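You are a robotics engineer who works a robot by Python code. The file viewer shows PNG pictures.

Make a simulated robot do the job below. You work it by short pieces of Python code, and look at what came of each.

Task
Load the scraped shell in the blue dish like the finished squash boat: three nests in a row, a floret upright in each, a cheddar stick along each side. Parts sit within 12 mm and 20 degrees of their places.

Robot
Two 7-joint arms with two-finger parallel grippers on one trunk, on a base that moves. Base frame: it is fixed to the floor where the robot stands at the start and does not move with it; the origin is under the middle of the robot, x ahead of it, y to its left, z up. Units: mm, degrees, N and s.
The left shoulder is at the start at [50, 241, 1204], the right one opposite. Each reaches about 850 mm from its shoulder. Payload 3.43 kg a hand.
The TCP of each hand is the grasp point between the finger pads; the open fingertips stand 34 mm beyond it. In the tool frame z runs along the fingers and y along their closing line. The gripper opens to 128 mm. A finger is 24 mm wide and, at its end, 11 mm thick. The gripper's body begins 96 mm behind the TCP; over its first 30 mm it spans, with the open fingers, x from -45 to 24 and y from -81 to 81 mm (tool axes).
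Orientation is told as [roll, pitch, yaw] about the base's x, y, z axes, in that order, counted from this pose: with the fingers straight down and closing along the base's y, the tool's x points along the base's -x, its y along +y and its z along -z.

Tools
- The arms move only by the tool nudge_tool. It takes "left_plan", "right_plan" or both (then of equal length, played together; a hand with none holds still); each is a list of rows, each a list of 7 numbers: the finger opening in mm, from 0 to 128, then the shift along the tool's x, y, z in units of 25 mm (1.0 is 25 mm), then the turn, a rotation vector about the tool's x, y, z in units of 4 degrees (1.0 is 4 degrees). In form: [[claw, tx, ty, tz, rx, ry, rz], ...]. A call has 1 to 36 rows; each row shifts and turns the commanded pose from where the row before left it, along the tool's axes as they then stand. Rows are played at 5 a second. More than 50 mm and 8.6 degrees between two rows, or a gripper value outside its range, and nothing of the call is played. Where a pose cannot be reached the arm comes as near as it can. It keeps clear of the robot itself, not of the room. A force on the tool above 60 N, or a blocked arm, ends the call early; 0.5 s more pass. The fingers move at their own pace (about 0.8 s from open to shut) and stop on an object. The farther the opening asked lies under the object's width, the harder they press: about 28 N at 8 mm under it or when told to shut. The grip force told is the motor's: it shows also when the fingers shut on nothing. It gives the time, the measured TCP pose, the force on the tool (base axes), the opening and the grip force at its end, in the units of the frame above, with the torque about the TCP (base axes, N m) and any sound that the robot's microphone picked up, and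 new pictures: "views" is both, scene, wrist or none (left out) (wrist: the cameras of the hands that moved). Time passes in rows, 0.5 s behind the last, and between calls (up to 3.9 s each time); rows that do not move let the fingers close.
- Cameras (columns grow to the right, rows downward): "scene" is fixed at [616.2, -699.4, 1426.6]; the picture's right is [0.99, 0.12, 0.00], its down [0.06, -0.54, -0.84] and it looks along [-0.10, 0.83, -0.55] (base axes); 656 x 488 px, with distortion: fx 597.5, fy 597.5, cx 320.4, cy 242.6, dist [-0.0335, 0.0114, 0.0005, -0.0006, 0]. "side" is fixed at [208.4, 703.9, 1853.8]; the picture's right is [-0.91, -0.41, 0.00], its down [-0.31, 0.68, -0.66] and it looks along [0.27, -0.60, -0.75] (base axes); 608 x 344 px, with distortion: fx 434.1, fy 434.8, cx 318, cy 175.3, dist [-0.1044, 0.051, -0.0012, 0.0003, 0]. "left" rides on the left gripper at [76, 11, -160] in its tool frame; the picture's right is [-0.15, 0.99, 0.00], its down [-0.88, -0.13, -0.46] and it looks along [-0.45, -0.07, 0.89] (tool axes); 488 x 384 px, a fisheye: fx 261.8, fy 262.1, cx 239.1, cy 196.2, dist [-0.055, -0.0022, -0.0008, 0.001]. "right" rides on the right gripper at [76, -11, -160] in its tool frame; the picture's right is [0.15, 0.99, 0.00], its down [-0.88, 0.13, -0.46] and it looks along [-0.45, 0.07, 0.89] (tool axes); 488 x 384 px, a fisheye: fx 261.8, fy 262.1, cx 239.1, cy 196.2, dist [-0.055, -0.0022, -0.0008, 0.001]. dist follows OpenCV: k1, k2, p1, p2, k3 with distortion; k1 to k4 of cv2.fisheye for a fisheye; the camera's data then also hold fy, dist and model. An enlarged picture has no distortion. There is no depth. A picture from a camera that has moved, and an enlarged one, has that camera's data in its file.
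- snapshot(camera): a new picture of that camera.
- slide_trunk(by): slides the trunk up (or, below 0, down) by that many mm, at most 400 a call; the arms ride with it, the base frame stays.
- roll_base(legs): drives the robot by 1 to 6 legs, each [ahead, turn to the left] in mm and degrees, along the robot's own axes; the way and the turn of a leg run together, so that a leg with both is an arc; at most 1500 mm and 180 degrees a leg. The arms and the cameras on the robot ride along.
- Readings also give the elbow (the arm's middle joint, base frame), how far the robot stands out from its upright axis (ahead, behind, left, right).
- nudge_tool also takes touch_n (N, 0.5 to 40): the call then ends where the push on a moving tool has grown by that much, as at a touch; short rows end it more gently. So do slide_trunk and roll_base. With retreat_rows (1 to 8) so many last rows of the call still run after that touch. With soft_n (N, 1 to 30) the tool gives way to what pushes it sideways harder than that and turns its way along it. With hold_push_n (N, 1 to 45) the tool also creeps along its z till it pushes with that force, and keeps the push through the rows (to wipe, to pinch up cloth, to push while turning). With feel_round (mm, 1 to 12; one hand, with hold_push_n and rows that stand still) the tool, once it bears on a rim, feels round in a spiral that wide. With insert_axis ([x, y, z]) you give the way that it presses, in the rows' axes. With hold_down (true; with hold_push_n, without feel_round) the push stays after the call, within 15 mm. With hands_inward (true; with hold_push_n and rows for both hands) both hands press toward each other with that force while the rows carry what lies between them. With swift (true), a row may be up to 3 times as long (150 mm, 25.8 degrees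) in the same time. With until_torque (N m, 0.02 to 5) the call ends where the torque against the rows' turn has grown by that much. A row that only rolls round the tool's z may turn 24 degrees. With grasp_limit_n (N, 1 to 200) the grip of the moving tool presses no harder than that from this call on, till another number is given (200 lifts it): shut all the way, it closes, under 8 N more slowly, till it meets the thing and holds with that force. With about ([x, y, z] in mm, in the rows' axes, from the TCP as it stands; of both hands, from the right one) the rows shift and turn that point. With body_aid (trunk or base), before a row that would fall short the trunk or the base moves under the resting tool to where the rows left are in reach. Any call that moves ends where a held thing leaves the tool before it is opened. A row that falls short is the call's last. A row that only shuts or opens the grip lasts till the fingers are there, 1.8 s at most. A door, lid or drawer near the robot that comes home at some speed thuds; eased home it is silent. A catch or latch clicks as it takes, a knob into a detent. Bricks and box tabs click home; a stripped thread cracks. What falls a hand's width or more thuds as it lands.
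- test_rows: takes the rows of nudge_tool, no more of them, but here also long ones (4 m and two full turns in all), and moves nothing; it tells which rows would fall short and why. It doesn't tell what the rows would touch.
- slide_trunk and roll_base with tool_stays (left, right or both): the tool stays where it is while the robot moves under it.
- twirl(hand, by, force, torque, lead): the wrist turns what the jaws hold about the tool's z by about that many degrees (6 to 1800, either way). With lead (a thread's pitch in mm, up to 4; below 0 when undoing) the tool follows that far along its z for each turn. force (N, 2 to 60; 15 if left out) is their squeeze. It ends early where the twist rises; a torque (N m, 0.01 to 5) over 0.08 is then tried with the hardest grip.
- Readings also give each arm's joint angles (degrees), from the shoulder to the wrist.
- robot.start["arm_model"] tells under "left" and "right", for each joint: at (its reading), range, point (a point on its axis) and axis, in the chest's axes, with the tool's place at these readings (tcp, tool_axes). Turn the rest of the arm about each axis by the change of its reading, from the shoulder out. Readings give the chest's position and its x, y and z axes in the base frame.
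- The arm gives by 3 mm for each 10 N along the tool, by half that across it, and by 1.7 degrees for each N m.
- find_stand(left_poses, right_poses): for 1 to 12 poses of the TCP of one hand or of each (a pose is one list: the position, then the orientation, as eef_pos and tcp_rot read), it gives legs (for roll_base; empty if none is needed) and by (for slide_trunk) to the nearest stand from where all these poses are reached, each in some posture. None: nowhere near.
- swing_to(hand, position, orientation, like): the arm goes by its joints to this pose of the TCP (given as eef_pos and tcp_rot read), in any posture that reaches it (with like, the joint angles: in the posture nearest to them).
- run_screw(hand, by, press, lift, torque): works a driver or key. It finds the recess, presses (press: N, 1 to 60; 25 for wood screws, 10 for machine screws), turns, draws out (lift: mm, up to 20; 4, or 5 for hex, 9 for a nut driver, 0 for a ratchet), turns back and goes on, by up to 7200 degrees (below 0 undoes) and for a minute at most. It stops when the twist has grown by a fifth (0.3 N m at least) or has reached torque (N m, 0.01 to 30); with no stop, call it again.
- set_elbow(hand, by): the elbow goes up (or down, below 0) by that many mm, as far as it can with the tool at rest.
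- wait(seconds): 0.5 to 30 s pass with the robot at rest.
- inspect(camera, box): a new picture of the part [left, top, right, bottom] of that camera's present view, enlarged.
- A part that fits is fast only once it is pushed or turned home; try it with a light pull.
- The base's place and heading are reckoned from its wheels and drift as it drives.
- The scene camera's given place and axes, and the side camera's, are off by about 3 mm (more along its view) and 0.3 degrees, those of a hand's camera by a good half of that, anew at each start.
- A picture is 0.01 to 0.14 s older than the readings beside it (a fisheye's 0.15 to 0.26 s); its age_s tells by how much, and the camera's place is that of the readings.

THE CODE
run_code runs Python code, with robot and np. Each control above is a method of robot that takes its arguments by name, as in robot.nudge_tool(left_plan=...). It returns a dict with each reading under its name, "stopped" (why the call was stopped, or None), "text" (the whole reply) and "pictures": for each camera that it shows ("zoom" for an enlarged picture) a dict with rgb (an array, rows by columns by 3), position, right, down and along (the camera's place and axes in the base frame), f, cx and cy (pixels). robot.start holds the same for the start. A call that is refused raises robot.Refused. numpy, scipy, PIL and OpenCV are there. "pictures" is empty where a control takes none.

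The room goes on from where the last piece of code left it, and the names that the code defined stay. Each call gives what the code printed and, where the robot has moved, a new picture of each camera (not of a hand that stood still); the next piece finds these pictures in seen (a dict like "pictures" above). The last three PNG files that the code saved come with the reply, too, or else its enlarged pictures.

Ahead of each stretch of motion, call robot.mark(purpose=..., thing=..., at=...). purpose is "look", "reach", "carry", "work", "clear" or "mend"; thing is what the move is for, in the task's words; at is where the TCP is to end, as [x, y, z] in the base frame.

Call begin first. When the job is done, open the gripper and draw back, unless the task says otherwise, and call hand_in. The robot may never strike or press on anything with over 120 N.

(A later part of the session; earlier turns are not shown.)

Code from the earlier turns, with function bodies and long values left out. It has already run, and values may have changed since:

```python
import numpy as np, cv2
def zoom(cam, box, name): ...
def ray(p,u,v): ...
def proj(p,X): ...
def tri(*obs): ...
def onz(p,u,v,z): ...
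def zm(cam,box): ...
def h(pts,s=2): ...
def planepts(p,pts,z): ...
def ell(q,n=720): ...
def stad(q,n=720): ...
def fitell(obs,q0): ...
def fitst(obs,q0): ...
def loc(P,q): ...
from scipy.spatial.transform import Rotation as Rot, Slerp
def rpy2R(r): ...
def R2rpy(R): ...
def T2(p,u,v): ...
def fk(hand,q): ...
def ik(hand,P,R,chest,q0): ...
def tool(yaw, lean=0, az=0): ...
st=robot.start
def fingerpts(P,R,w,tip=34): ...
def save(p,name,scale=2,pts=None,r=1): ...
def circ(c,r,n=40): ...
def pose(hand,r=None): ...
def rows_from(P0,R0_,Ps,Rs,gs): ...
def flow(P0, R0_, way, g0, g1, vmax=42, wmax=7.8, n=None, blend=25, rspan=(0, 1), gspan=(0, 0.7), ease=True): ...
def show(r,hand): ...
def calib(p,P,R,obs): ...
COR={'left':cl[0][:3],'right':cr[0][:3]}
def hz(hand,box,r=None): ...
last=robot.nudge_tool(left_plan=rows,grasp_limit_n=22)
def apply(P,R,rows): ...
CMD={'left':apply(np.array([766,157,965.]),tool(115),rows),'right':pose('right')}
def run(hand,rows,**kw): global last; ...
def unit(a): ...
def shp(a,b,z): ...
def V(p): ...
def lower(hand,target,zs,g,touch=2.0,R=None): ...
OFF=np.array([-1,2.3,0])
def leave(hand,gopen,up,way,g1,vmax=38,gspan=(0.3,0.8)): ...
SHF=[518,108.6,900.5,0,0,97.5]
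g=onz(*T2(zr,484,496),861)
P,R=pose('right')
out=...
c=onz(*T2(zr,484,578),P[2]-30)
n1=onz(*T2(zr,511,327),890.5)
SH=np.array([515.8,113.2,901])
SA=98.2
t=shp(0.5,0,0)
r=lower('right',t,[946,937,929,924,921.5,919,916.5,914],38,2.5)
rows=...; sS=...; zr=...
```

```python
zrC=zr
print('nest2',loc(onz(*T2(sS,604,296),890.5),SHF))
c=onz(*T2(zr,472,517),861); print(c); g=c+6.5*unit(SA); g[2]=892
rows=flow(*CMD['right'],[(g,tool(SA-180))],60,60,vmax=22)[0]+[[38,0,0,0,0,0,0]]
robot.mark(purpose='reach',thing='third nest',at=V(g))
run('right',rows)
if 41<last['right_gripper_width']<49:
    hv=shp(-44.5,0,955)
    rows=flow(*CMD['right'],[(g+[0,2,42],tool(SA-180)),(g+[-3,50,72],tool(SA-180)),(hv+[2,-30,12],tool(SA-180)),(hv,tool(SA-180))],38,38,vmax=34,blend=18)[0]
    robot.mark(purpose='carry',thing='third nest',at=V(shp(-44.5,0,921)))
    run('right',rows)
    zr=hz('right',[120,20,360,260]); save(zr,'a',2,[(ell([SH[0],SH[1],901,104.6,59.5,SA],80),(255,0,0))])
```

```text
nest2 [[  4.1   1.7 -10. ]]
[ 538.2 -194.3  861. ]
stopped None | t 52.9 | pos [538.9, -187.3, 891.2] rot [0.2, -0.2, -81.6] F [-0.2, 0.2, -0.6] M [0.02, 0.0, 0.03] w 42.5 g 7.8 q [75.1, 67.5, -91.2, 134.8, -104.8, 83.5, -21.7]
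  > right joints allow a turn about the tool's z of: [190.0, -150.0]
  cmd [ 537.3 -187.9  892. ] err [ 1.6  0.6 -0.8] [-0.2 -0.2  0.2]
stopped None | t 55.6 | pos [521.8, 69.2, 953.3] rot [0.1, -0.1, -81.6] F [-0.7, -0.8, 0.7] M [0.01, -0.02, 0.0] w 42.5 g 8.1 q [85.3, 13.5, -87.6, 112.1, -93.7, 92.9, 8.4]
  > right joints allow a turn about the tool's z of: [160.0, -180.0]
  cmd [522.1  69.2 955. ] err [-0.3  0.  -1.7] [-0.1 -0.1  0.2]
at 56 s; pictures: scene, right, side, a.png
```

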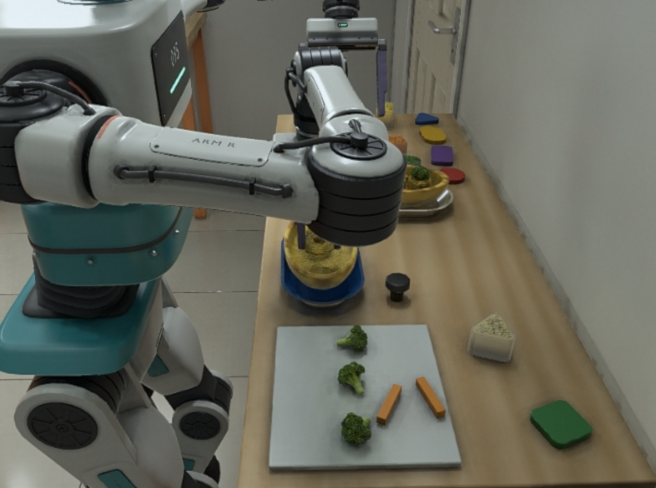

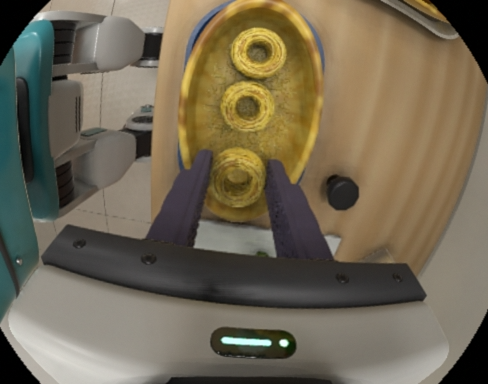

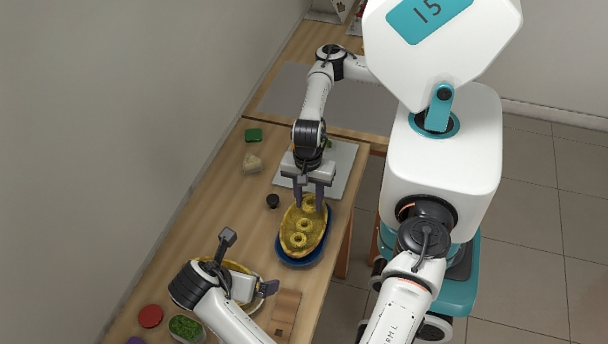

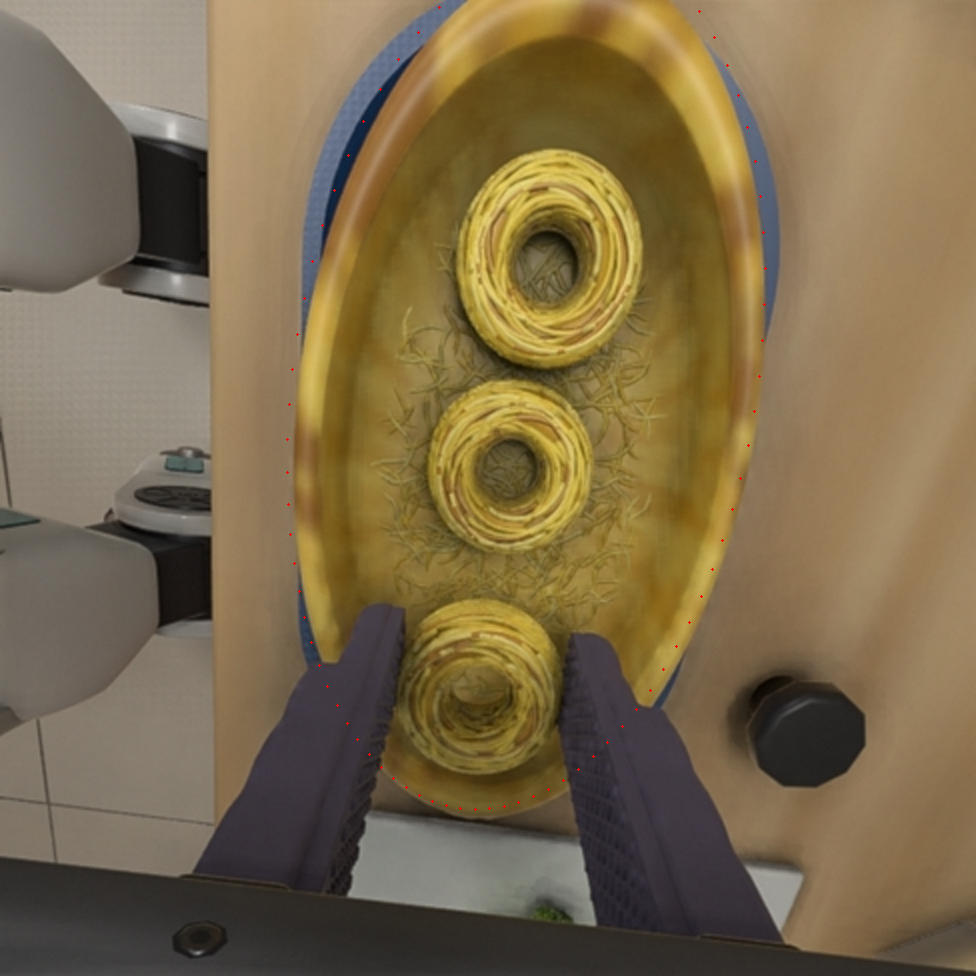

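```python
zrN=zr
P,R=pose('right')
print('cam',zr['position'],P+R@(np.array([76,-11,-160])+COR['right']))
c=onz(*T2(zr,480,686),P[2]-30); print('nest in tool',R.T@(c-P))
SQ=[SH[0],SH[1],901,0,0,SA]
for uv in [(550,258),(511,465)]:
    n=onz(*T2(zr,*uv),890.5); print(n,loc(n,SQ))
out=h([(468,0),(400,78),(345,195),(312,300),(297,400),(295,500),(303,590),(318,660),(385,773),(430,805),(475,818),(520,812),(565,790),(660,700),(700,625),(735,520),(758,400),(765,280),(752,160),(720,70),(670,0)])
for z in (897,899,901):
    Pp=planepts(zr,out,z); e=cv2.fitEllipse(Pp[:,:2].astype(np.float32)); print(z,np.round(e[0],1),np.round(e[1],1),round(e[2],1))
CHP=np.array(last['chest position']); CHR=np.array(last['chest axes']).T
def ikr(P,R,q7=0,hand='right'):
    q0=np.array(last[hand+'_joint angles']); q0[6]=q7
    q,e=ik(hand,CHR.T@(np.array(P)-CHP),CHR.T@R,np.zeros(3),q0); return q,round(e,1)
def held(head,Rt,depth=7.5): return np.array(head)-Rt[:,2]*(34-depth)
F={'f1':(np.array([594.1,-75.2,862.5])+OFF,7.6,18),'f2':(np.array([588.4,-141.7,863.5])+OFF,124.8,21),'f3':(np.array([600.9,-233.3,863.2])+OFF,-121.3,20)}
for nm,lam,q7 in (('f1',35,-120),('f2',35,130),('f3',35,10)):
    hd,psi,el=F[nm]; Rt=tool(psi,lam,psi); print(nm,ikr(held(hd,Rt),Rt,q7),ikr(held(hd,Rt)+[0,0,60],Rt,q7))
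for a,phi,q7 in ((-50,98,0),(-50,120,0),(52,10,90),(52,30,80),(52,50,60),(2,-40,140),(2,-60,150),(2,-80,160),(-50,-60,150),(2,30,80)):
    Rt=tool(phi-180,36,phi); print(a,phi,ikr(held(shp(a,0,920),Rt),Rt,q7))
```

```text
cam [ 499.5  138.8 1112.6] [ 500.2  141.5 1113.1]
nest in tool [-7.3 -1.  30. ]
[509.5 162.9 890.5] [[ 50.1  -0.9 -10.5]]
[515.  114.1 890.5] [[  1.    0.7 -10.5]]
897 [518.5 109.6] [121.6 212.9] 9.2
899 [518.3 109.9] [120.5 210.9] 9.2
901 [518.1 110.2] [119.4 208.9] 9.2
f1 (array([  74.1,   26.5,  -87.2,   75.8,  -75.5,  104.5, -127.6]), np.float64(0.0)) (array([  79.3,   27.9,  -84.8,   79.4,  -70.6,  109.3, -123.3]), np.float64(0.0))
f2 (array([  82.7,   26.7, -108.3,  123.8, -117.6,  109.7,  163.5]), np.float64(0.0)) (array([  91.5,   27.4, -104.5,  127.6, -107. ,  112. ,  163.4]), np.float64(0.0))
f3 (array([  76.2,   97.5, -104. ,  127.4,  -88.7,   34.6,  -28.9]), np.float64(0.0)) (array([ 84.8, 101.9, -99.2, 131.4, -82.9,  46.4, -27.7]), np.float64(0.0))
-50 98 (array([  91.5,  -15.9, -103.8,   80.6,  -82.2,  112. ,    6.6]), np.float64(0.0))
-50 120 (array([  91.8,  -15.4, -103.4,   92.4,  -91.4,  112. ,   -4.3]), np.float64(0.0))
52 10 (array([ 75.8, -12.3, -80.4,  53.7, -75.4, 107. ,  68.6]), np.float64(0.0))
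52 30 (array([ 81.3, -20. , -90. ,  45.7, -71.8, 110.6,  48.7]), np.float64(9.3))
52 50 (array([ 83.2, -20. , -92.8,  53.4, -74.8, 112. ,  36.1]), np.float64(34.4))
2 -40 (array([ 68.2,  22.2, -75.5,  98.4, -78.3,  79.8, 120. ]), np.float64(0.0))
2 -60 (array([ 67.3,  29.8, -77. , 111.4, -87.4,  68.2, 144. ]), np.float64(0.0))
2 -80 (array([  49.7,   28.7,  -61.6,  123.2, -110.5,   77.3,  169. ]), np.float64(0.0))
-50 -60 (array([ 66.9,  39.5, -76.3, 115.6, -83.3,  68.3, 138.3]), np.float64(0.0))
2 30 (array([ 79.8, -11.2, -87.9,  56.9, -73.2, 112. ,  51.5]), np.float64(0.0))
at 56 s; pictures: none, as the robot has not moved
```

```python
zr=hz('right',[120,20,360,260]); save(zr,'a',2,[(ell([SH[0],SH[1],901,104.6,59.5,SA],80),(255,0,0))])
print(zr['position'],zrN['position'],zr['along']*100,zrN['along']*100,seen['right']['position'],zr['age_s'])
r=robot.snapshot(camera='right'); print(r['text'])
print(np.abs(zr['rgb'].astype(float)-zrN['rgb']).mean(), cv2.phaseCorrelate(zr['rgb'][30:280,130:400,0].astype(np.float32),zrN['rgb'][30:280,130:400,0].astype(np.float32)))
```

```text
[ 499.5  138.8 1112.6] [ 499.5  138.8 1112.6] [ 13.2 -43.7 -89. ] [ 13.2 -43.7 -89. ] [ 498.8  140.3 1112.6] 0.234
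taken
7.602495408940249 ((0.001610487090999868, -0.0006778969849676741), 0.9794166506166812)
at 56 s; pictures: a.png
```

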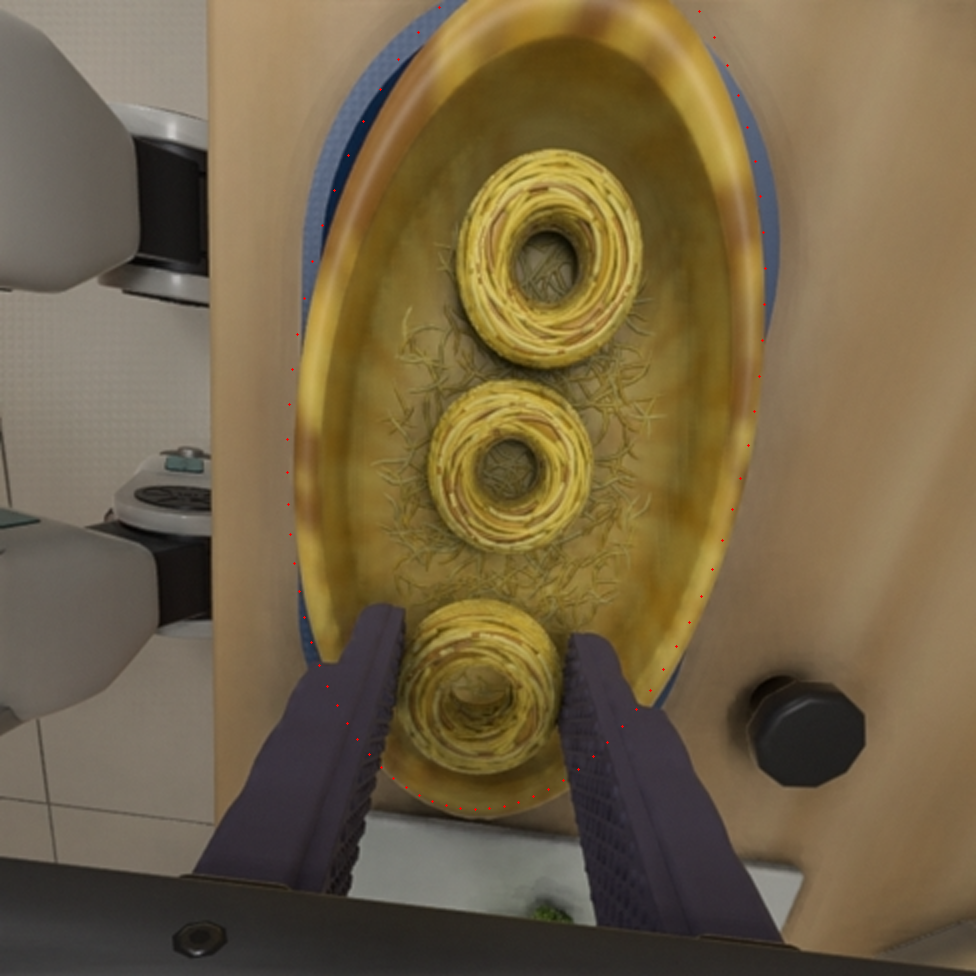

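```python
t=CMD['right'][0]+2.7*unit(8.2)
robot.mark(purpose='carry',thing='third nest',at=V([t[0],t[1],921]))
r=lower('right',t,[947,938,930,925,922.5,920,917.5,915],38,2.5)
def fl_pose(hd,psi,lam,depth=8.5,off=1.5):
    Rt=tool(psi,lam,psi)
    # head centre lies `depth` behind the fingertips and `off` toward the pad's lower edge
    return np.array(hd)-Rt[:,2]*(34-depth)+Rt[:,0]*off, Rt
if r['stopped'] and abs(r['right_eef_pos'][2]-921)<3.5:
    P0,Rc=CMD['right']
    G,Rg=fl_pose(F['f1'][0],7.6,35); H=G-Rg[:,2]*42
    print(G,H,fingerpts(G,Rg,40)[:,2].min())
    rows=leave('right',49,[0,0,38],[(P0+[12,-20,55],tool(-72,3,0)),(H+[0,8,22],tool(-3,31,5)),(H,Rg)],56,vmax=34)
    print(robot.test_rows(right_plan=rows+[[56,0,0,1.7,0,0,0]])['text'])
    robot.mark(purpose='clear',thing='third nest',at=V(P0+[0,0,38]))
    run('right',rows[:1])
    robot.mark(purpose='reach',thing='first floret',at=V(G))
    run('right',rows[1:])
    zr=hz('right',[160,80,320,240]); 
    save(zr,'a',2,[(np.array([F['f1'][0],np.array([565.4,-79,852.2])+OFF]),(255,0,0))],3)
    sS=zm('side',[265,190,345,275]); save(sS,'b',2)
```

```text
stopped stopped in row 8 (right hand): the force on the tool changed by as much as was asked; the commanded pose now lies on the row's line, as far along as the tool got | t 58.1 | pos [523.0, 68.2, 920.5] rot [0.0, 0.1, -81.6] F [-1.0, 0.3, -0.2] M [-0.03, -0.02, -0.01] w 42.5 g 8.8 q [82.2, 13.6, -90.8, 110.9, -98.0, 90.1, 7.4]
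  > right joints allow a turn about the tool's z of: [170.0, -180.0]
  > stopped in row 8 (right hand): the force on the tool changed by as much as was asked; the commanded pose now lies on the row's line, as far along as the tool got
  cmd [523.   68.2 920.5] err [0. 0. 0.] [0. 0. 0.]
[606.4 -71.1 884.2] [630.3 -67.9 918.7] 849.5146550418576
every row is in reach
stopped None | t 58.6 | pos [523.0, 68.2, 920.5] rot [0.0, 0.1, -81.6] F [-0.1, -0.8, -1.0] M [-0.04, 0.01, -0.02] w 49.5 g 0.0 q [82.2, 13.6, -90.8, 111.0, -98.0, 90.1, 7.4]
  > right joints allow a turn about the tool's z of: [170.0, -180.0]
  cmd [524.8  69.5 920.5] err [-1.8 -1.3  0. ] [0.1 0.  0.2]
stopped None | t 62.3 | pos [632.3, -67.6, 918.4] rot [0.3, 34.9, 8.0] F [0.4, 0.4, 0.2] M [0.01, 0.0, 0.0] w 55.5 g 0.1 q [82.7, 24.2, -93.6, 70.6, -68.1, 105.2, -131.0]
  > right joints allow a turn about the tool's z of: [320.0, -40.0]
  cmd [630.3 -67.9 918.7] err [ 2.   0.3 -0.3] [ 0.3 -0.1  0.2]
at 62 s; pictures: scene, right, side, a.png, b.png
```

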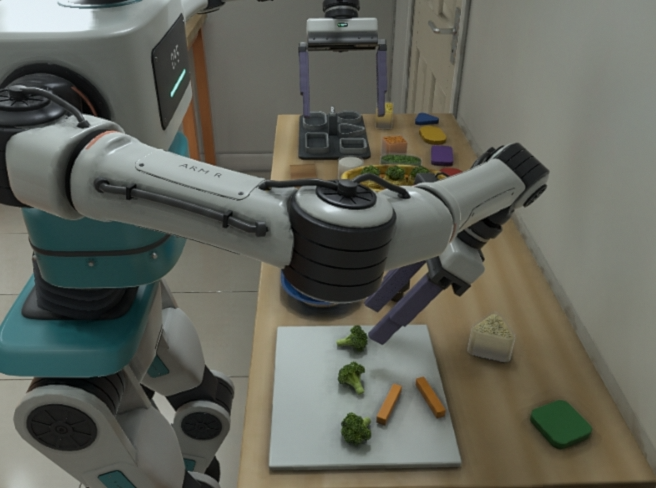

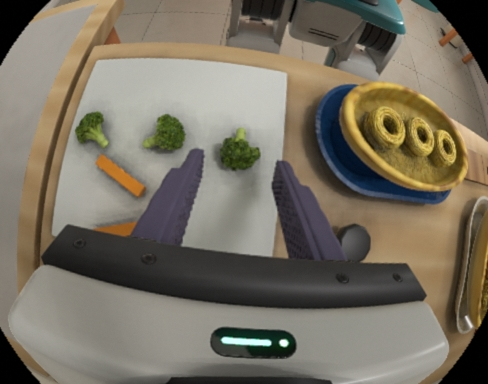

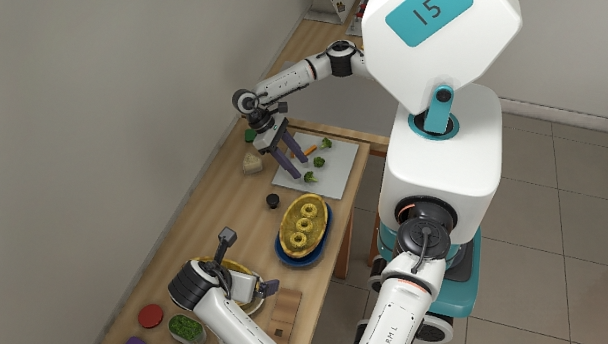

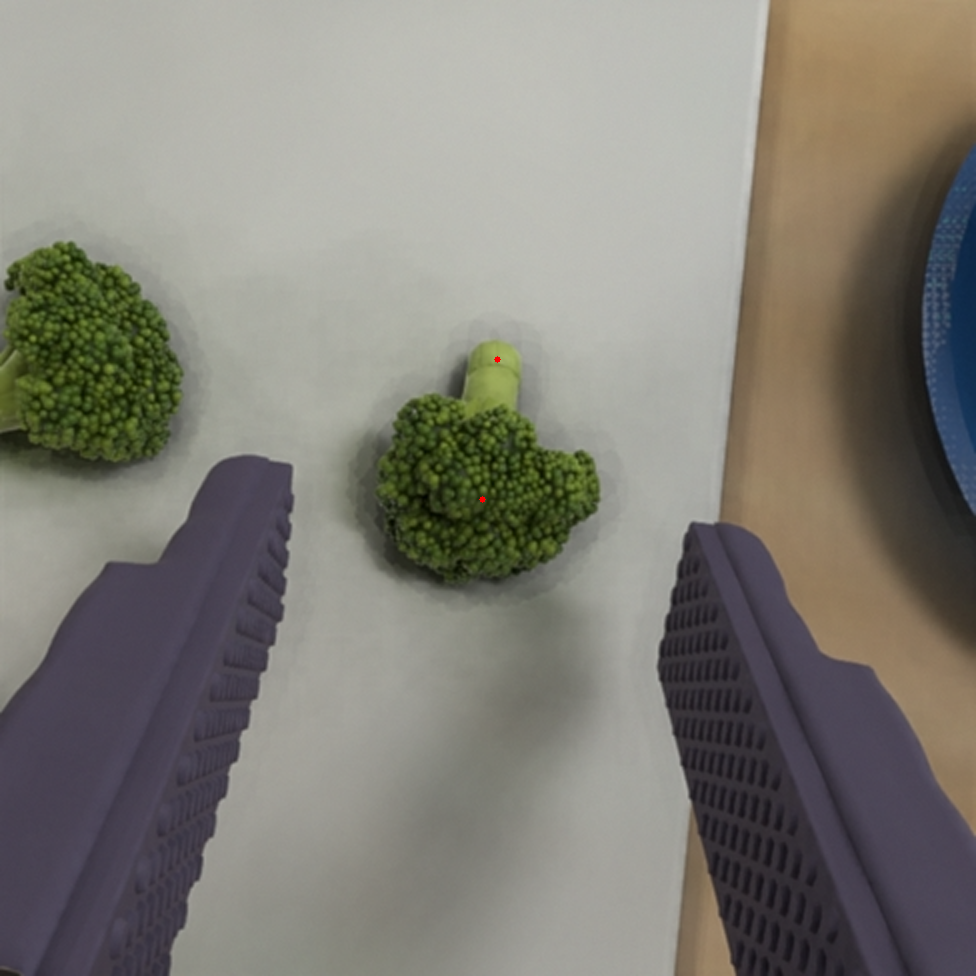

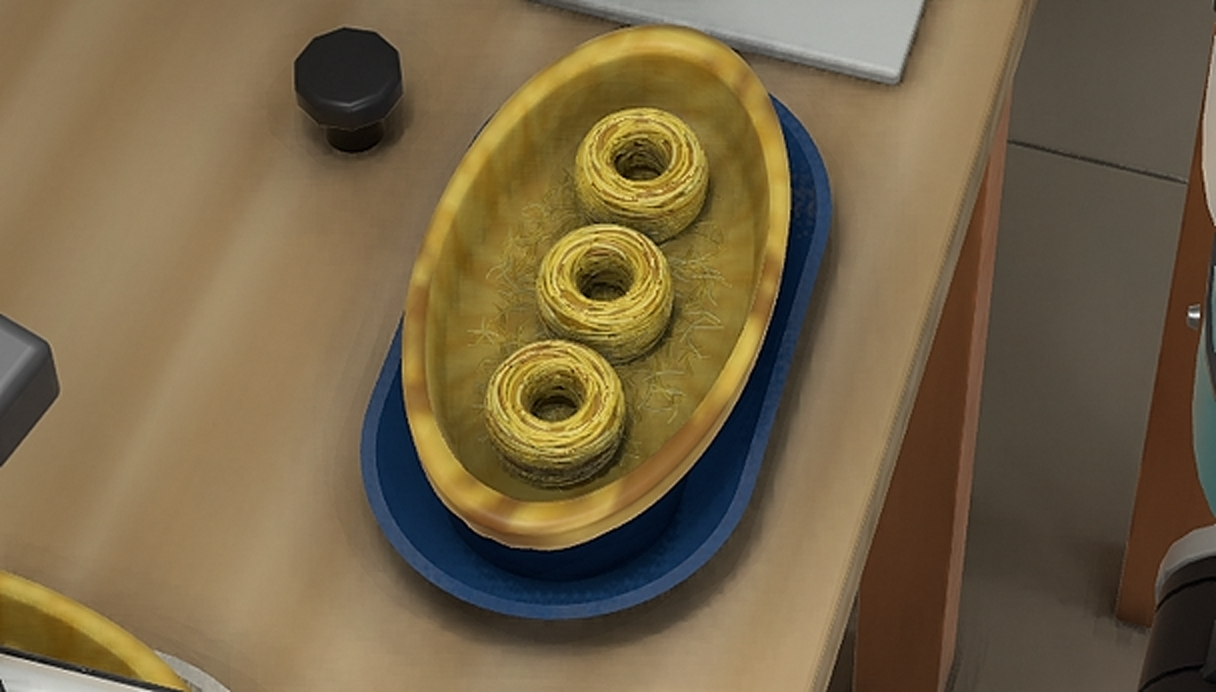

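```python
print('nest3',loc(onz(*T2(sS,642,177),890.5),SHF))
zrF1=zr
G1=G+[-2,0.5,1]
rows=flow(*CMD['right'],[(G1,Rg)],56,56,vmax=12)[0]
robot.mark(purpose='reach',thing='first floret',at=V(G1))
r=run('right',rows,touch_n=4)
if not r['stopped']:
    run('right',[[24,0,0,0,0,0,0]],grasp_limit_n=10)
zr=hz('right',[160,80,320,240]); save(zr,'a',2)
a1=zm('scene',[310,300,410,375]); save(a1,'b',2,[(fingerpts(*pose('right'),last['right_gripper_width']),(255,0,0))],2)
```

```text
nest3 [[-46.3  -1.1 -10. ]]
stopped None | t 64.4 | pos [606.1, -71.4, 884.0] rot [0.2, 34.9, 8.0] F [-0.6, 0.0, 0.1] M [0.03, -0.01, 0.01] w 55.5 g 0.0 q [79.1, 26.9, -94.6, 77.0, -70.1, 100.5, -128.5]
  > right joints allow a turn about the tool's z of: [320.0, -40.0]
  cmd [604.4 -70.6 885.2] err [ 1.7 -0.8 -1.2] [ 0.2 -0.1  0.3]
stopped None | t 66.3 | pos [604.5, -70.5, 886.8] rot [0.2, 35.0, 7.9] F [0.0, -0.2, 0.5] M [-0.03, 0.0, 0.03] w 37.2 g 8.4 q [79.1, 27.0, -94.6, 77.1, -70.1, 100.5, -128.4]
  > right joints allow a turn about the tool's z of: [320.0, -40.0]
  cmd [604.4 -70.6 885.2] err [0.1 0.1 1.6] [0.2 0.  0.2]
at 66 s; pictures: scene, right, side, a.png, b.png
```

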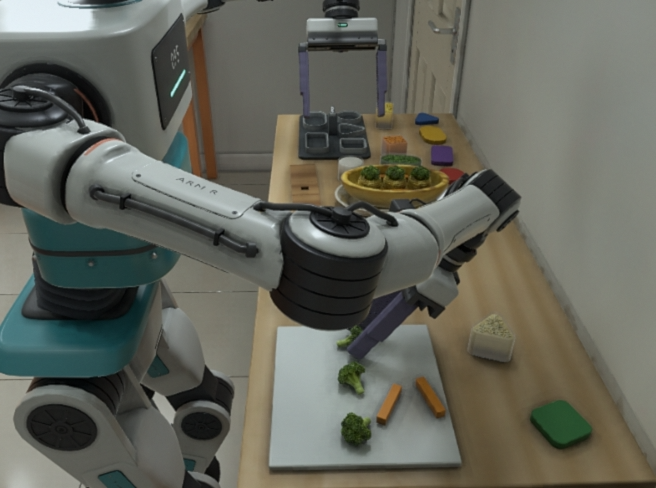

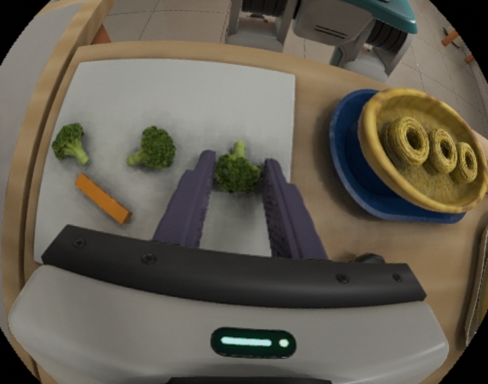

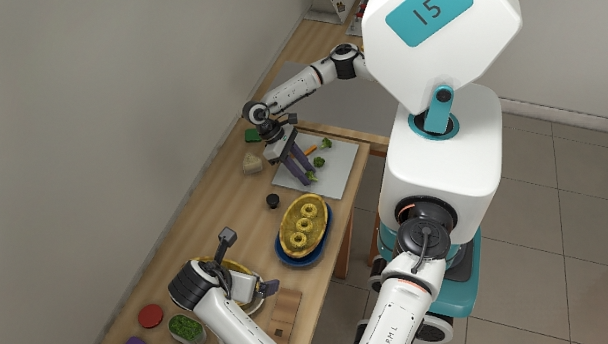

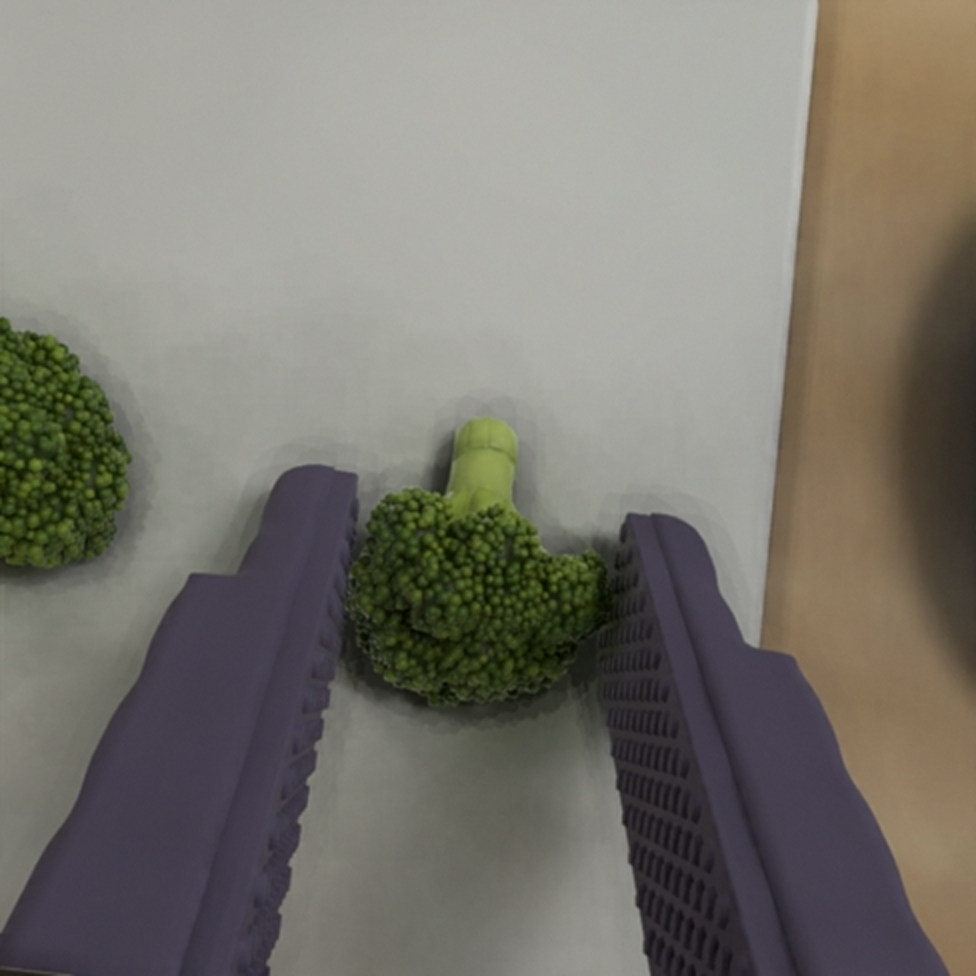

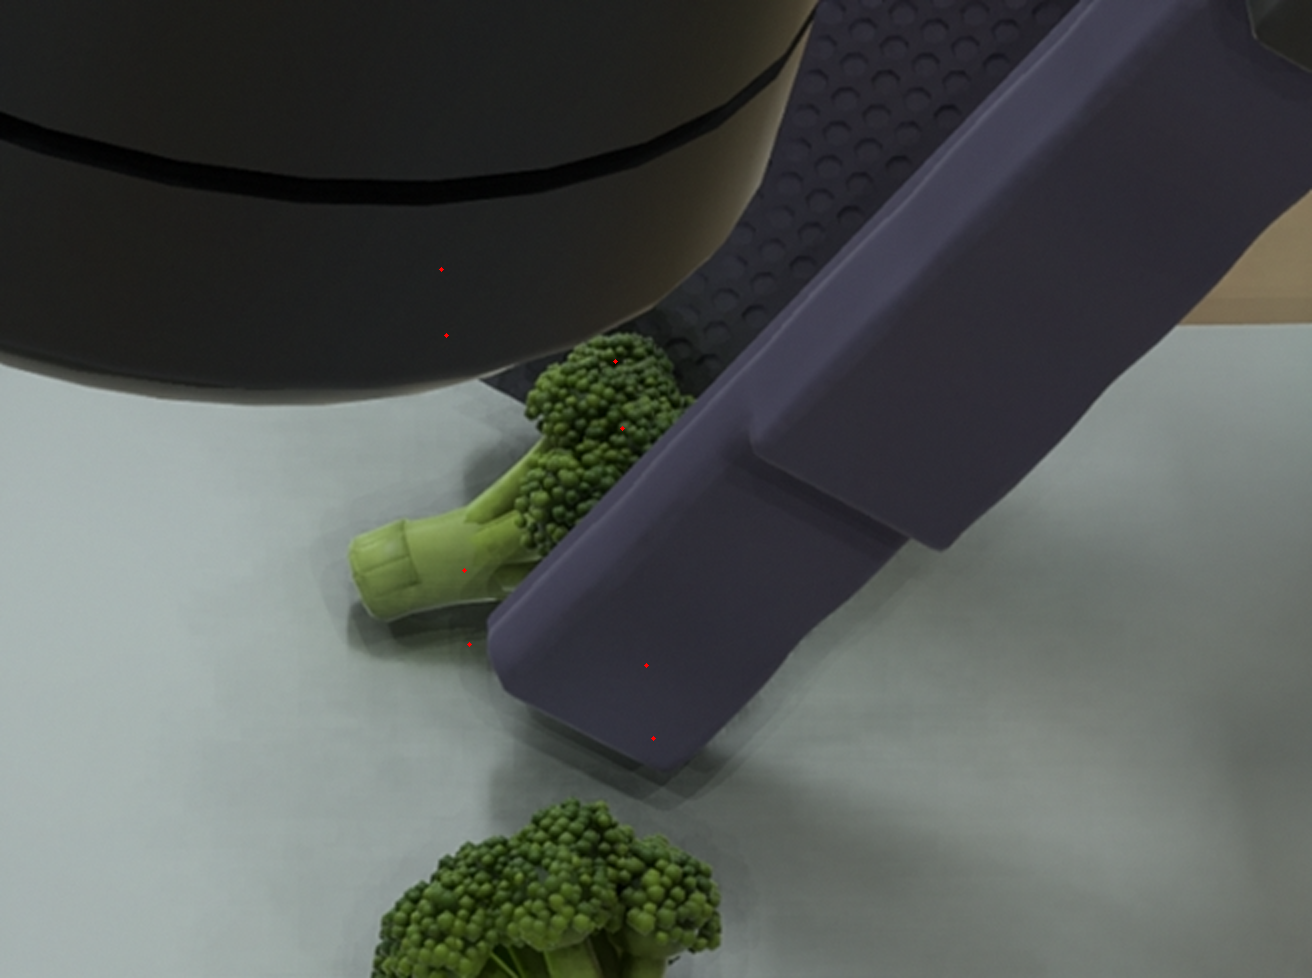

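```python
Rs0=rpy2R(st['right_tcp_rot']); p0=st['pictures']['right']
CAMT={'position':Rs0.T@(p0['position']-np.array(st['right_eef_pos']))+COR['right'],**{k:Rs0.T@p0[k] for k in ('right','down','along')}}
print(CAMT)
def oncmd(p,PR=None):
    P,R=PR or CMD['right']; q=dict(p); q['position']=P+R@CAMT['position']
    Rc=np.stack([p0['right'],p0['down'],p0['along']],1)
    for k in ('right','down','along'): q[k]=R@CAMT[k]
    return q
zq=oncmd(zr); print(zq['position'],zr['position'],zq['along']*100,zr['along']*100)
P,R=CMD['right']
S=onz(*T2(zq,486,440),852.5); Hd=onz(*T2(zq,478,597),862); print(S,Hd,np.linalg.norm(S-Hd))
St=R.T@(S-P); Ht=R.T@(Hd-P); print(St,Ht)
def upright(at,phi):
    # tool orientation that makes tool-frame axis `at` vertical with the tool leaning toward azimuth phi
    at=at/np.linalg.norm(at); beta=np.degrees(np.arctan2(-at[0],-at[2]))
    Rt=tool(phi-180,beta,phi); v=Rt@at; ax=np.cross(v,[0,0,1.])
    return Rot.from_rotvec(ax).as_matrix()@Rt, beta, np.degrees(np.linalg.norm(ax))
N3=np.array([523.,68.2,0])-7.3*unit(98.4)-1.0*unit(8.4); print(N3,shp(-48.5,0,0))
for phi in (98,110,125):
    Rp,b,e=upright(Ht-St,phi); Pp=np.array([523.5,61.8,916])-Rp@St
    way=[(P+[4,0,40],R),(P+[-25,45,75],Slerp([0,1],Rot.from_matrix([R,Rp]))(0.35).as_matrix()),(Pp+[3,-6,14],Slerp([0,1],Rot.from_matrix([R,Rp]))(0.93).as_matrix()),(Pp,Rp)]
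    rows,PP,RR=flow(P,R,way,24,24,vmax=30,blend=15)
    dn=rows_from(Pp,Rp,[Pp-[0,0,30]],[Rp],[24])
    print(phi,b,e,Pp,len(rows),robot.test_rows(right_plan=rows+dn)['text'])
    print(np.array([p+r@St for p,r in zip(PP,RR)]))
```

```text
{'position': array([  74. ,  -11.5, -158.6]), 'right': array([ 0.1,  1. , -0. ]), 'down': array([-0.9,  0.1, -0.5]), 'along': array([-0.5,  0.1,  0.9])}
[ 636.   -78.  1057.7] [ 638.4  -80.2 1058.5] [-14.9   4.9 -98.8] [-14.9   4.9 -98.8]
[563.6 -77.7 852.5] [589.7 -73.1 862. ] 28.15350777434317
[15.1 -1.6 50.5] [-1.1 -0.5 27.6]
[523.1  60.8   0. ] [522.7  65.2   0. ]
98 35.26336096156006 2.2543023148261123 [520.8  78.4 966. ] 17 every row is in reach
[[565.2 -77.7 868.7]
 [566.5 -75.1 892. ]
 [563.2 -64.9 897.5]
 [559.9 -54.4 901.9]
 [556.9 -44.1 906.5]
 [554.2 -34.5 911.1]
 [551.5 -24.6 914.9]
 [548.3 -13.2 915.7]
 [545.1  -2.  916.5]
 [542.    8.7 917.6]
 [538.8  19.3 919.1]
 [535.6  29.3 921. ]
 [532.2  39.  923.1]
 [528.6  48.3 925.7]
 [524.9  57.  927.5]
 [523.7  60.8 920.4]
 [523.5  61.8 916. ]]
110 35.26336096156006 2.2543023148261105 [517.4  77.5 966. ] 16 every row is in reach
[[565.2 -77.7 868.3]
 [566.5 -75.  892. ]
 [563.1 -64.1 897.7]
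 [559.8 -53.  902.3]
 [556.9 -42.5 907. ]
 [554.2 -32.2 912.1]
 [551.  -20.9 914.8]
 [547.2  -8.6 915.6]
 [543.7   3.  916.6]
 [540.1  14.5 918.1]
 [536.5  25.5 920. ]
 [532.7  36.2 922.3]
 [528.8  46.3 925. ]
 [524.8  56.1 927.5]
 [523.6  60.6 920.7]
 [523.5  61.8 916. ]]
125 35.26336096156006 2.2543023148261048 [513.5  75.4 966. ] 15 every row is in reach
[[565.2 -77.7 868.3]
 [566.5 -75.  891.8]
 [563.2 -63.8 897.7]
 [559.8 -51.9 902.6]
 [556.8 -40.5 907.8]
 [554.1 -29.3 912.9]
 [550.1 -16.8 914.6]
 [545.8  -3.8 915.6]
 [541.6   8.8 917. ]
 [537.5  21.  919. ]
 [533.4  32.5 921.4]
 [529.   43.9 924.3]
 [524.6  54.9 927.3]
 [523.4  60.3 921.1]
 [523.5  61.8 916. ]]
at 66 s; pictures: scene, side
```

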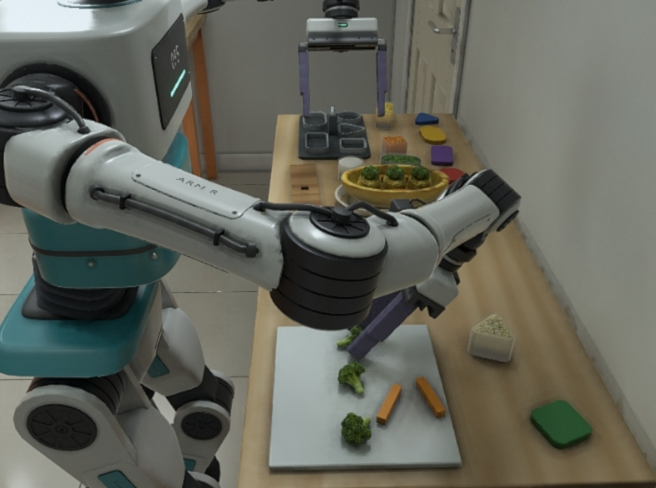

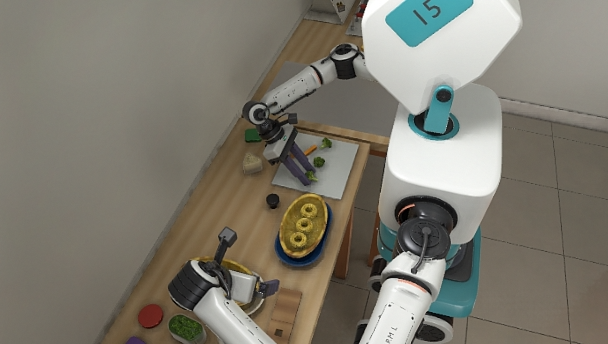

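```python
def mid(Ra,Rb,u): return Slerp([0,1],Rot.from_matrix([Ra,Rb]))(u).as_matrix()
Rp,b,e=upright(Ht-St,120); Pp=np.array([523.5,62.5,914])-Rp@St
way=[(P+[4,0,40],R),(P+[-25,45,80],mid(R,Rp,0.35)),(Pp+[3,-6,14],mid(R,Rp,0.93)),(Pp,Rp)]
rows,PP,RR=flow(P,R,way,24,24,vmax=30,blend=15)
robot.mark(purpose='carry',thing='first floret',at=V(Pp-[0,0,26]))
run('right',rows)
zr=hz('right',[170,70,310,210]); zq=oncmd(zr)
P,R=CMD['right']
save(zq,'a',2,[(np.array([P+R@St,P+R@Ht]),(255,0,0)),(circ([523.5,62.5,903],9),(0,0,255))],2)
zl=zm('left',[215,0,315,70]); save(zl,'b',2)
sS=zm('side',[275,175,345,240]); save(sS,'c',2)
```

```text
stopped None | t 69.7 | pos [513.9, 76.2, 965.5] rot [2.7, -35.1, -61.4] F [0.3, -0.7, 0.1] M [0.02, -0.01, 0.04] w 37.2 g 8.4 q [104.0, -16.8, -108.0, 95.5, -82.0, 102.2, -2.9]
  > right joints allow a turn about the tool's z of: [10.0, -170.0]
  cmd [514.8  76.9 964. ] err [-0.9 -0.7  1.5] [0.1 0.1 0.2]
at 70 s; pictures: scene, right, side, a.png, b.png, c.png
```

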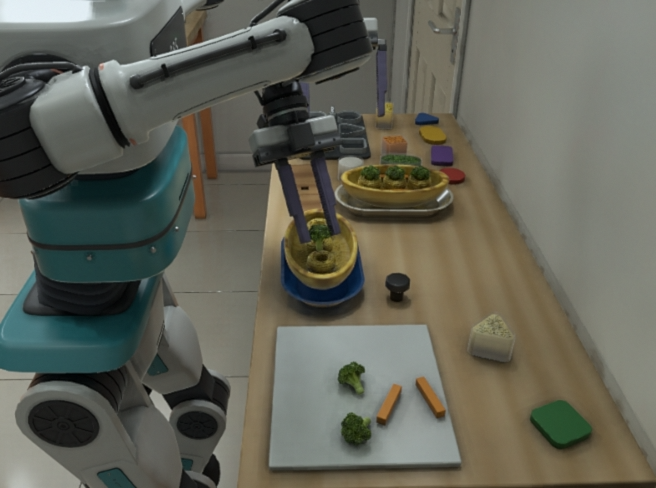

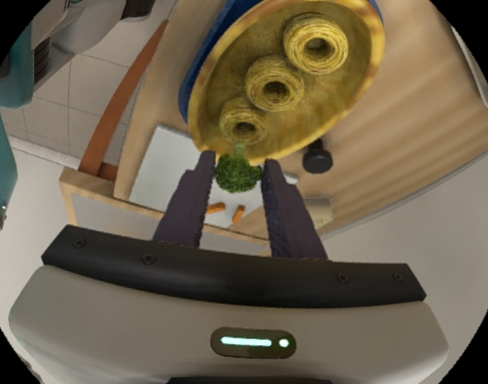

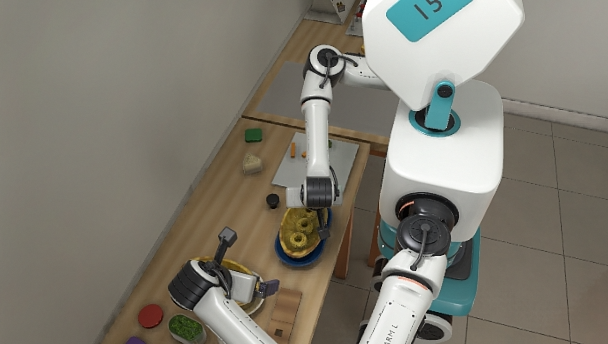

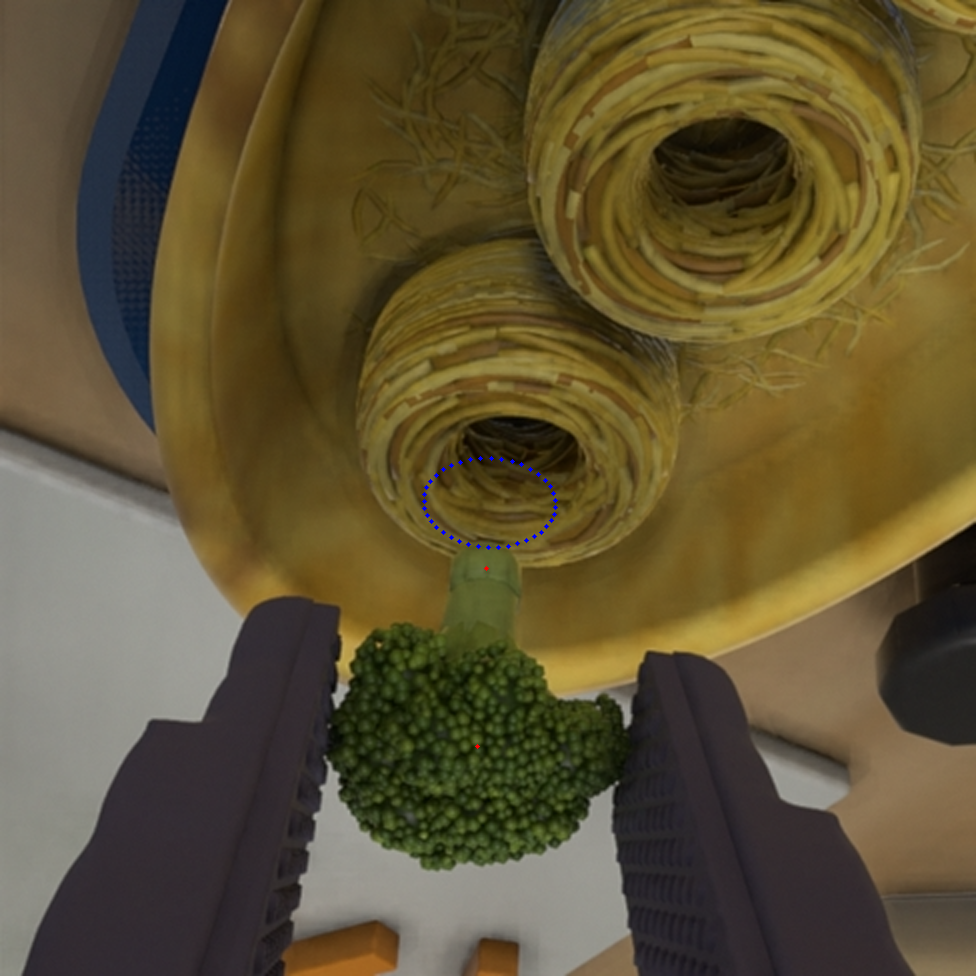

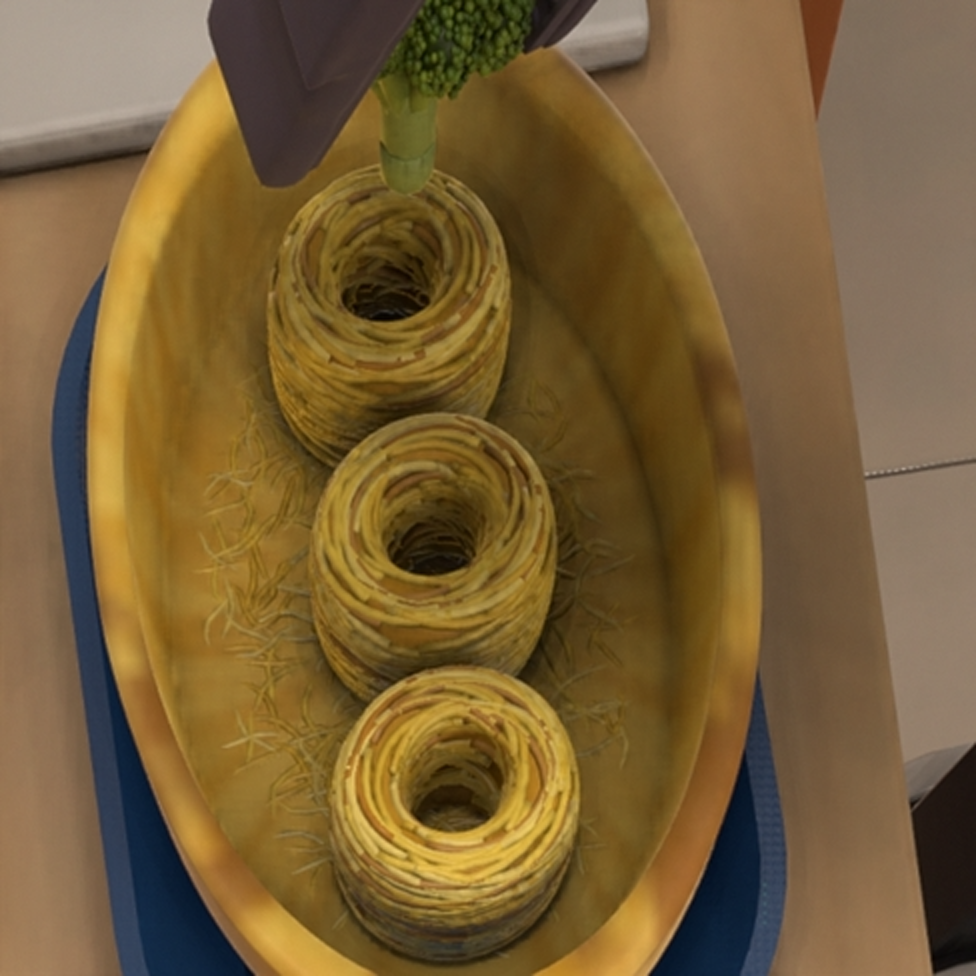

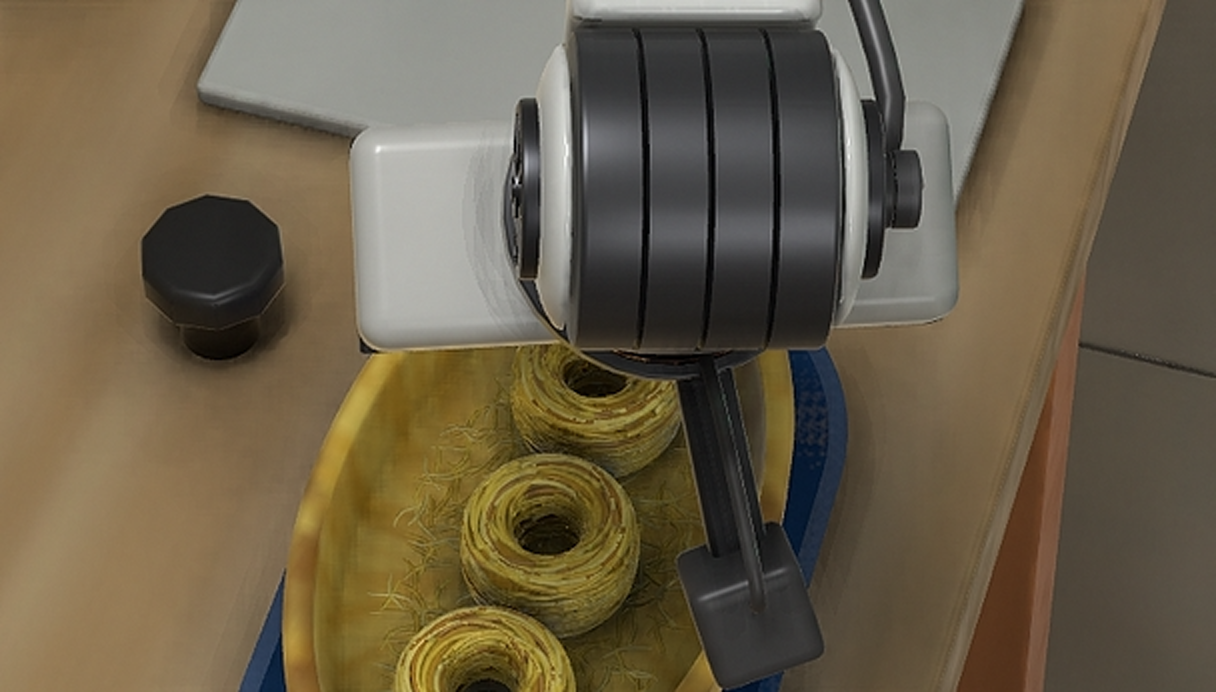

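```python
a1=zm('scene',[265,205,375,287]); save(a1,'a',2)
```

```text
at 70 s; pictures: a.png
```

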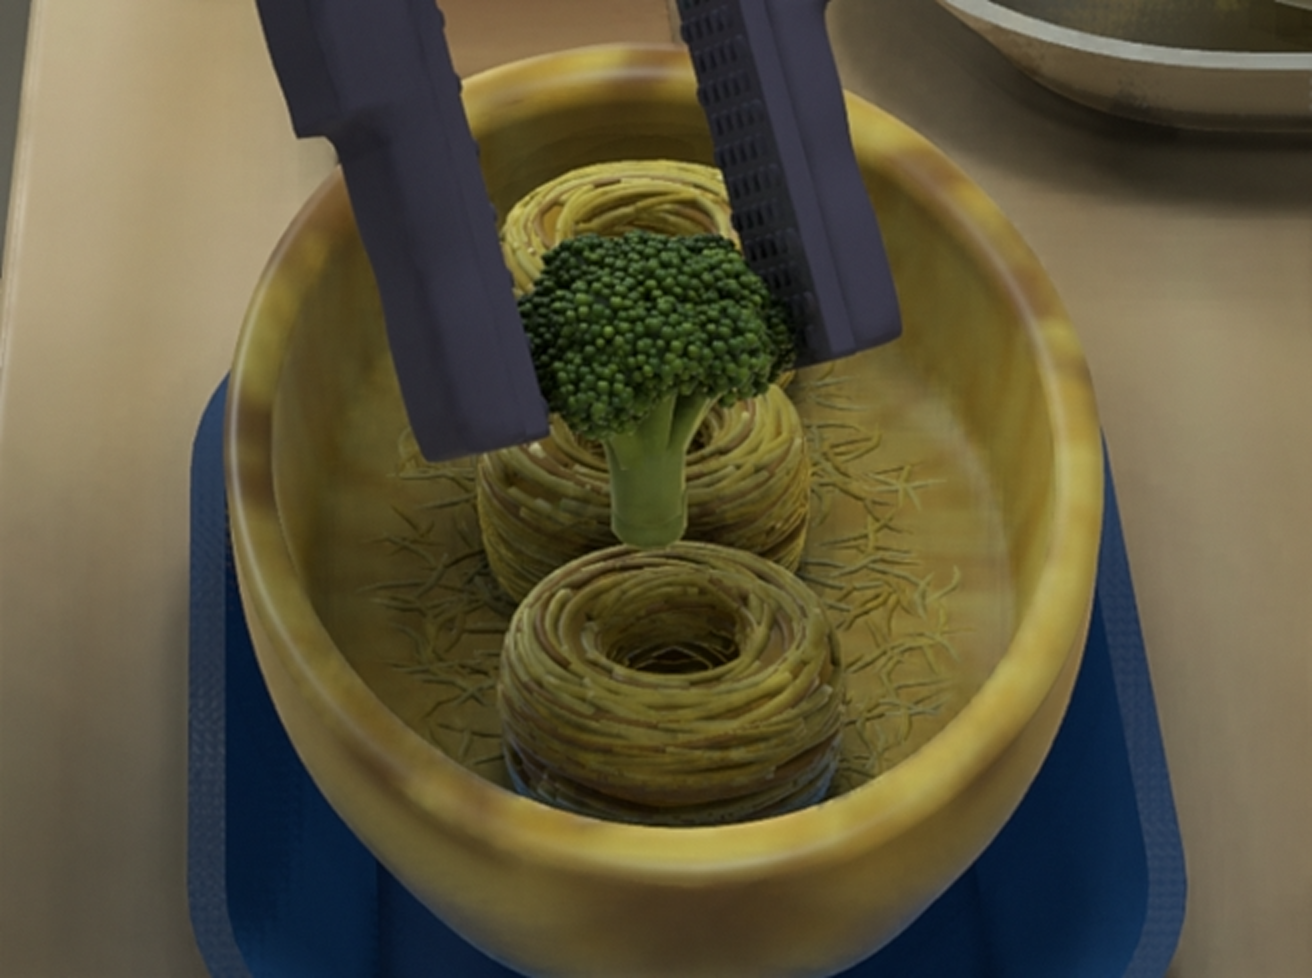

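```python
s_=tri(T2(a1,649,527),T2(zq,486,569),T2(zl,408,175)); h_=tri(T2(a1,672,622),T2(zq,519,472),T2(zl,389,258)); hd_=tri(T2(a1,655,328),T2(zq,478,747))
print(s_,h_,hd_, h_[0]-s_[0], hd_[0]-s_[0])
print('hole by hand cam',onz(*T2(zq,519,472),902.5),P+R@St)
print(fingerpts(P,R,37)[:,2].min())
```

```text
(array([522.5,  62.9, 913.9]), [1.3, 1.0, 2.0]) (array([525.5,  64.3, 898.3]), [1.2, 1.4, 2.2]) (array([523.7,  63.6, 943.1]), [0.7, 0.7]) [  3.    1.4 -15.6] [ 1.2  0.7 29.2]
hole by hand cam [523.1  69.6 902.5] [523.5  62.5 914. ]
928.1885997553444
at 70 s; pictures: none, as the robot has not moved
```

```python
t=P+[3,1.6,0]
robot.mark(purpose='carry',thing='first floret',at=V(t-[0,0,28]))
r=lower('right',t,[P[2]-d for d in (3,8,14,19,23,26,28)],24,2.5)
zr=hz('right',[170,70,310,210]); save(zr,'a',2)
a1=zm('scene',[265,205,375,287]); save(a1,'b',2)
```

```text
stopped stopped in row 7 (right hand): the force on the tool changed by as much as was asked; the commanded pose now lies on the row's line, as far along as the tool got | t 71.9 | pos [515.8, 79.7, 937.8] rot [2.5, -35.0, -61.2] F [-0.3, 0.7, 1.3] M [-0.02, 0.01, -0.02] w 37.2 g 8.5 q [98.7, -17.2, -109.8, 93.7, -86.6, 102.1, -2.9]
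  > right joints allow a turn about the tool's z of: [50.0, -170.0]
  > stopped in row 7 (right hand): the force on the tool changed by as much as was asked; the commanded pose now lies on the row's line, as far along as the tool got
  cmd [515.8  79.7 937.8] err [0. 0. 0.] [0. 0. 0.]
at 72 s; pictures: scene, right, side, a.png, b.png
```

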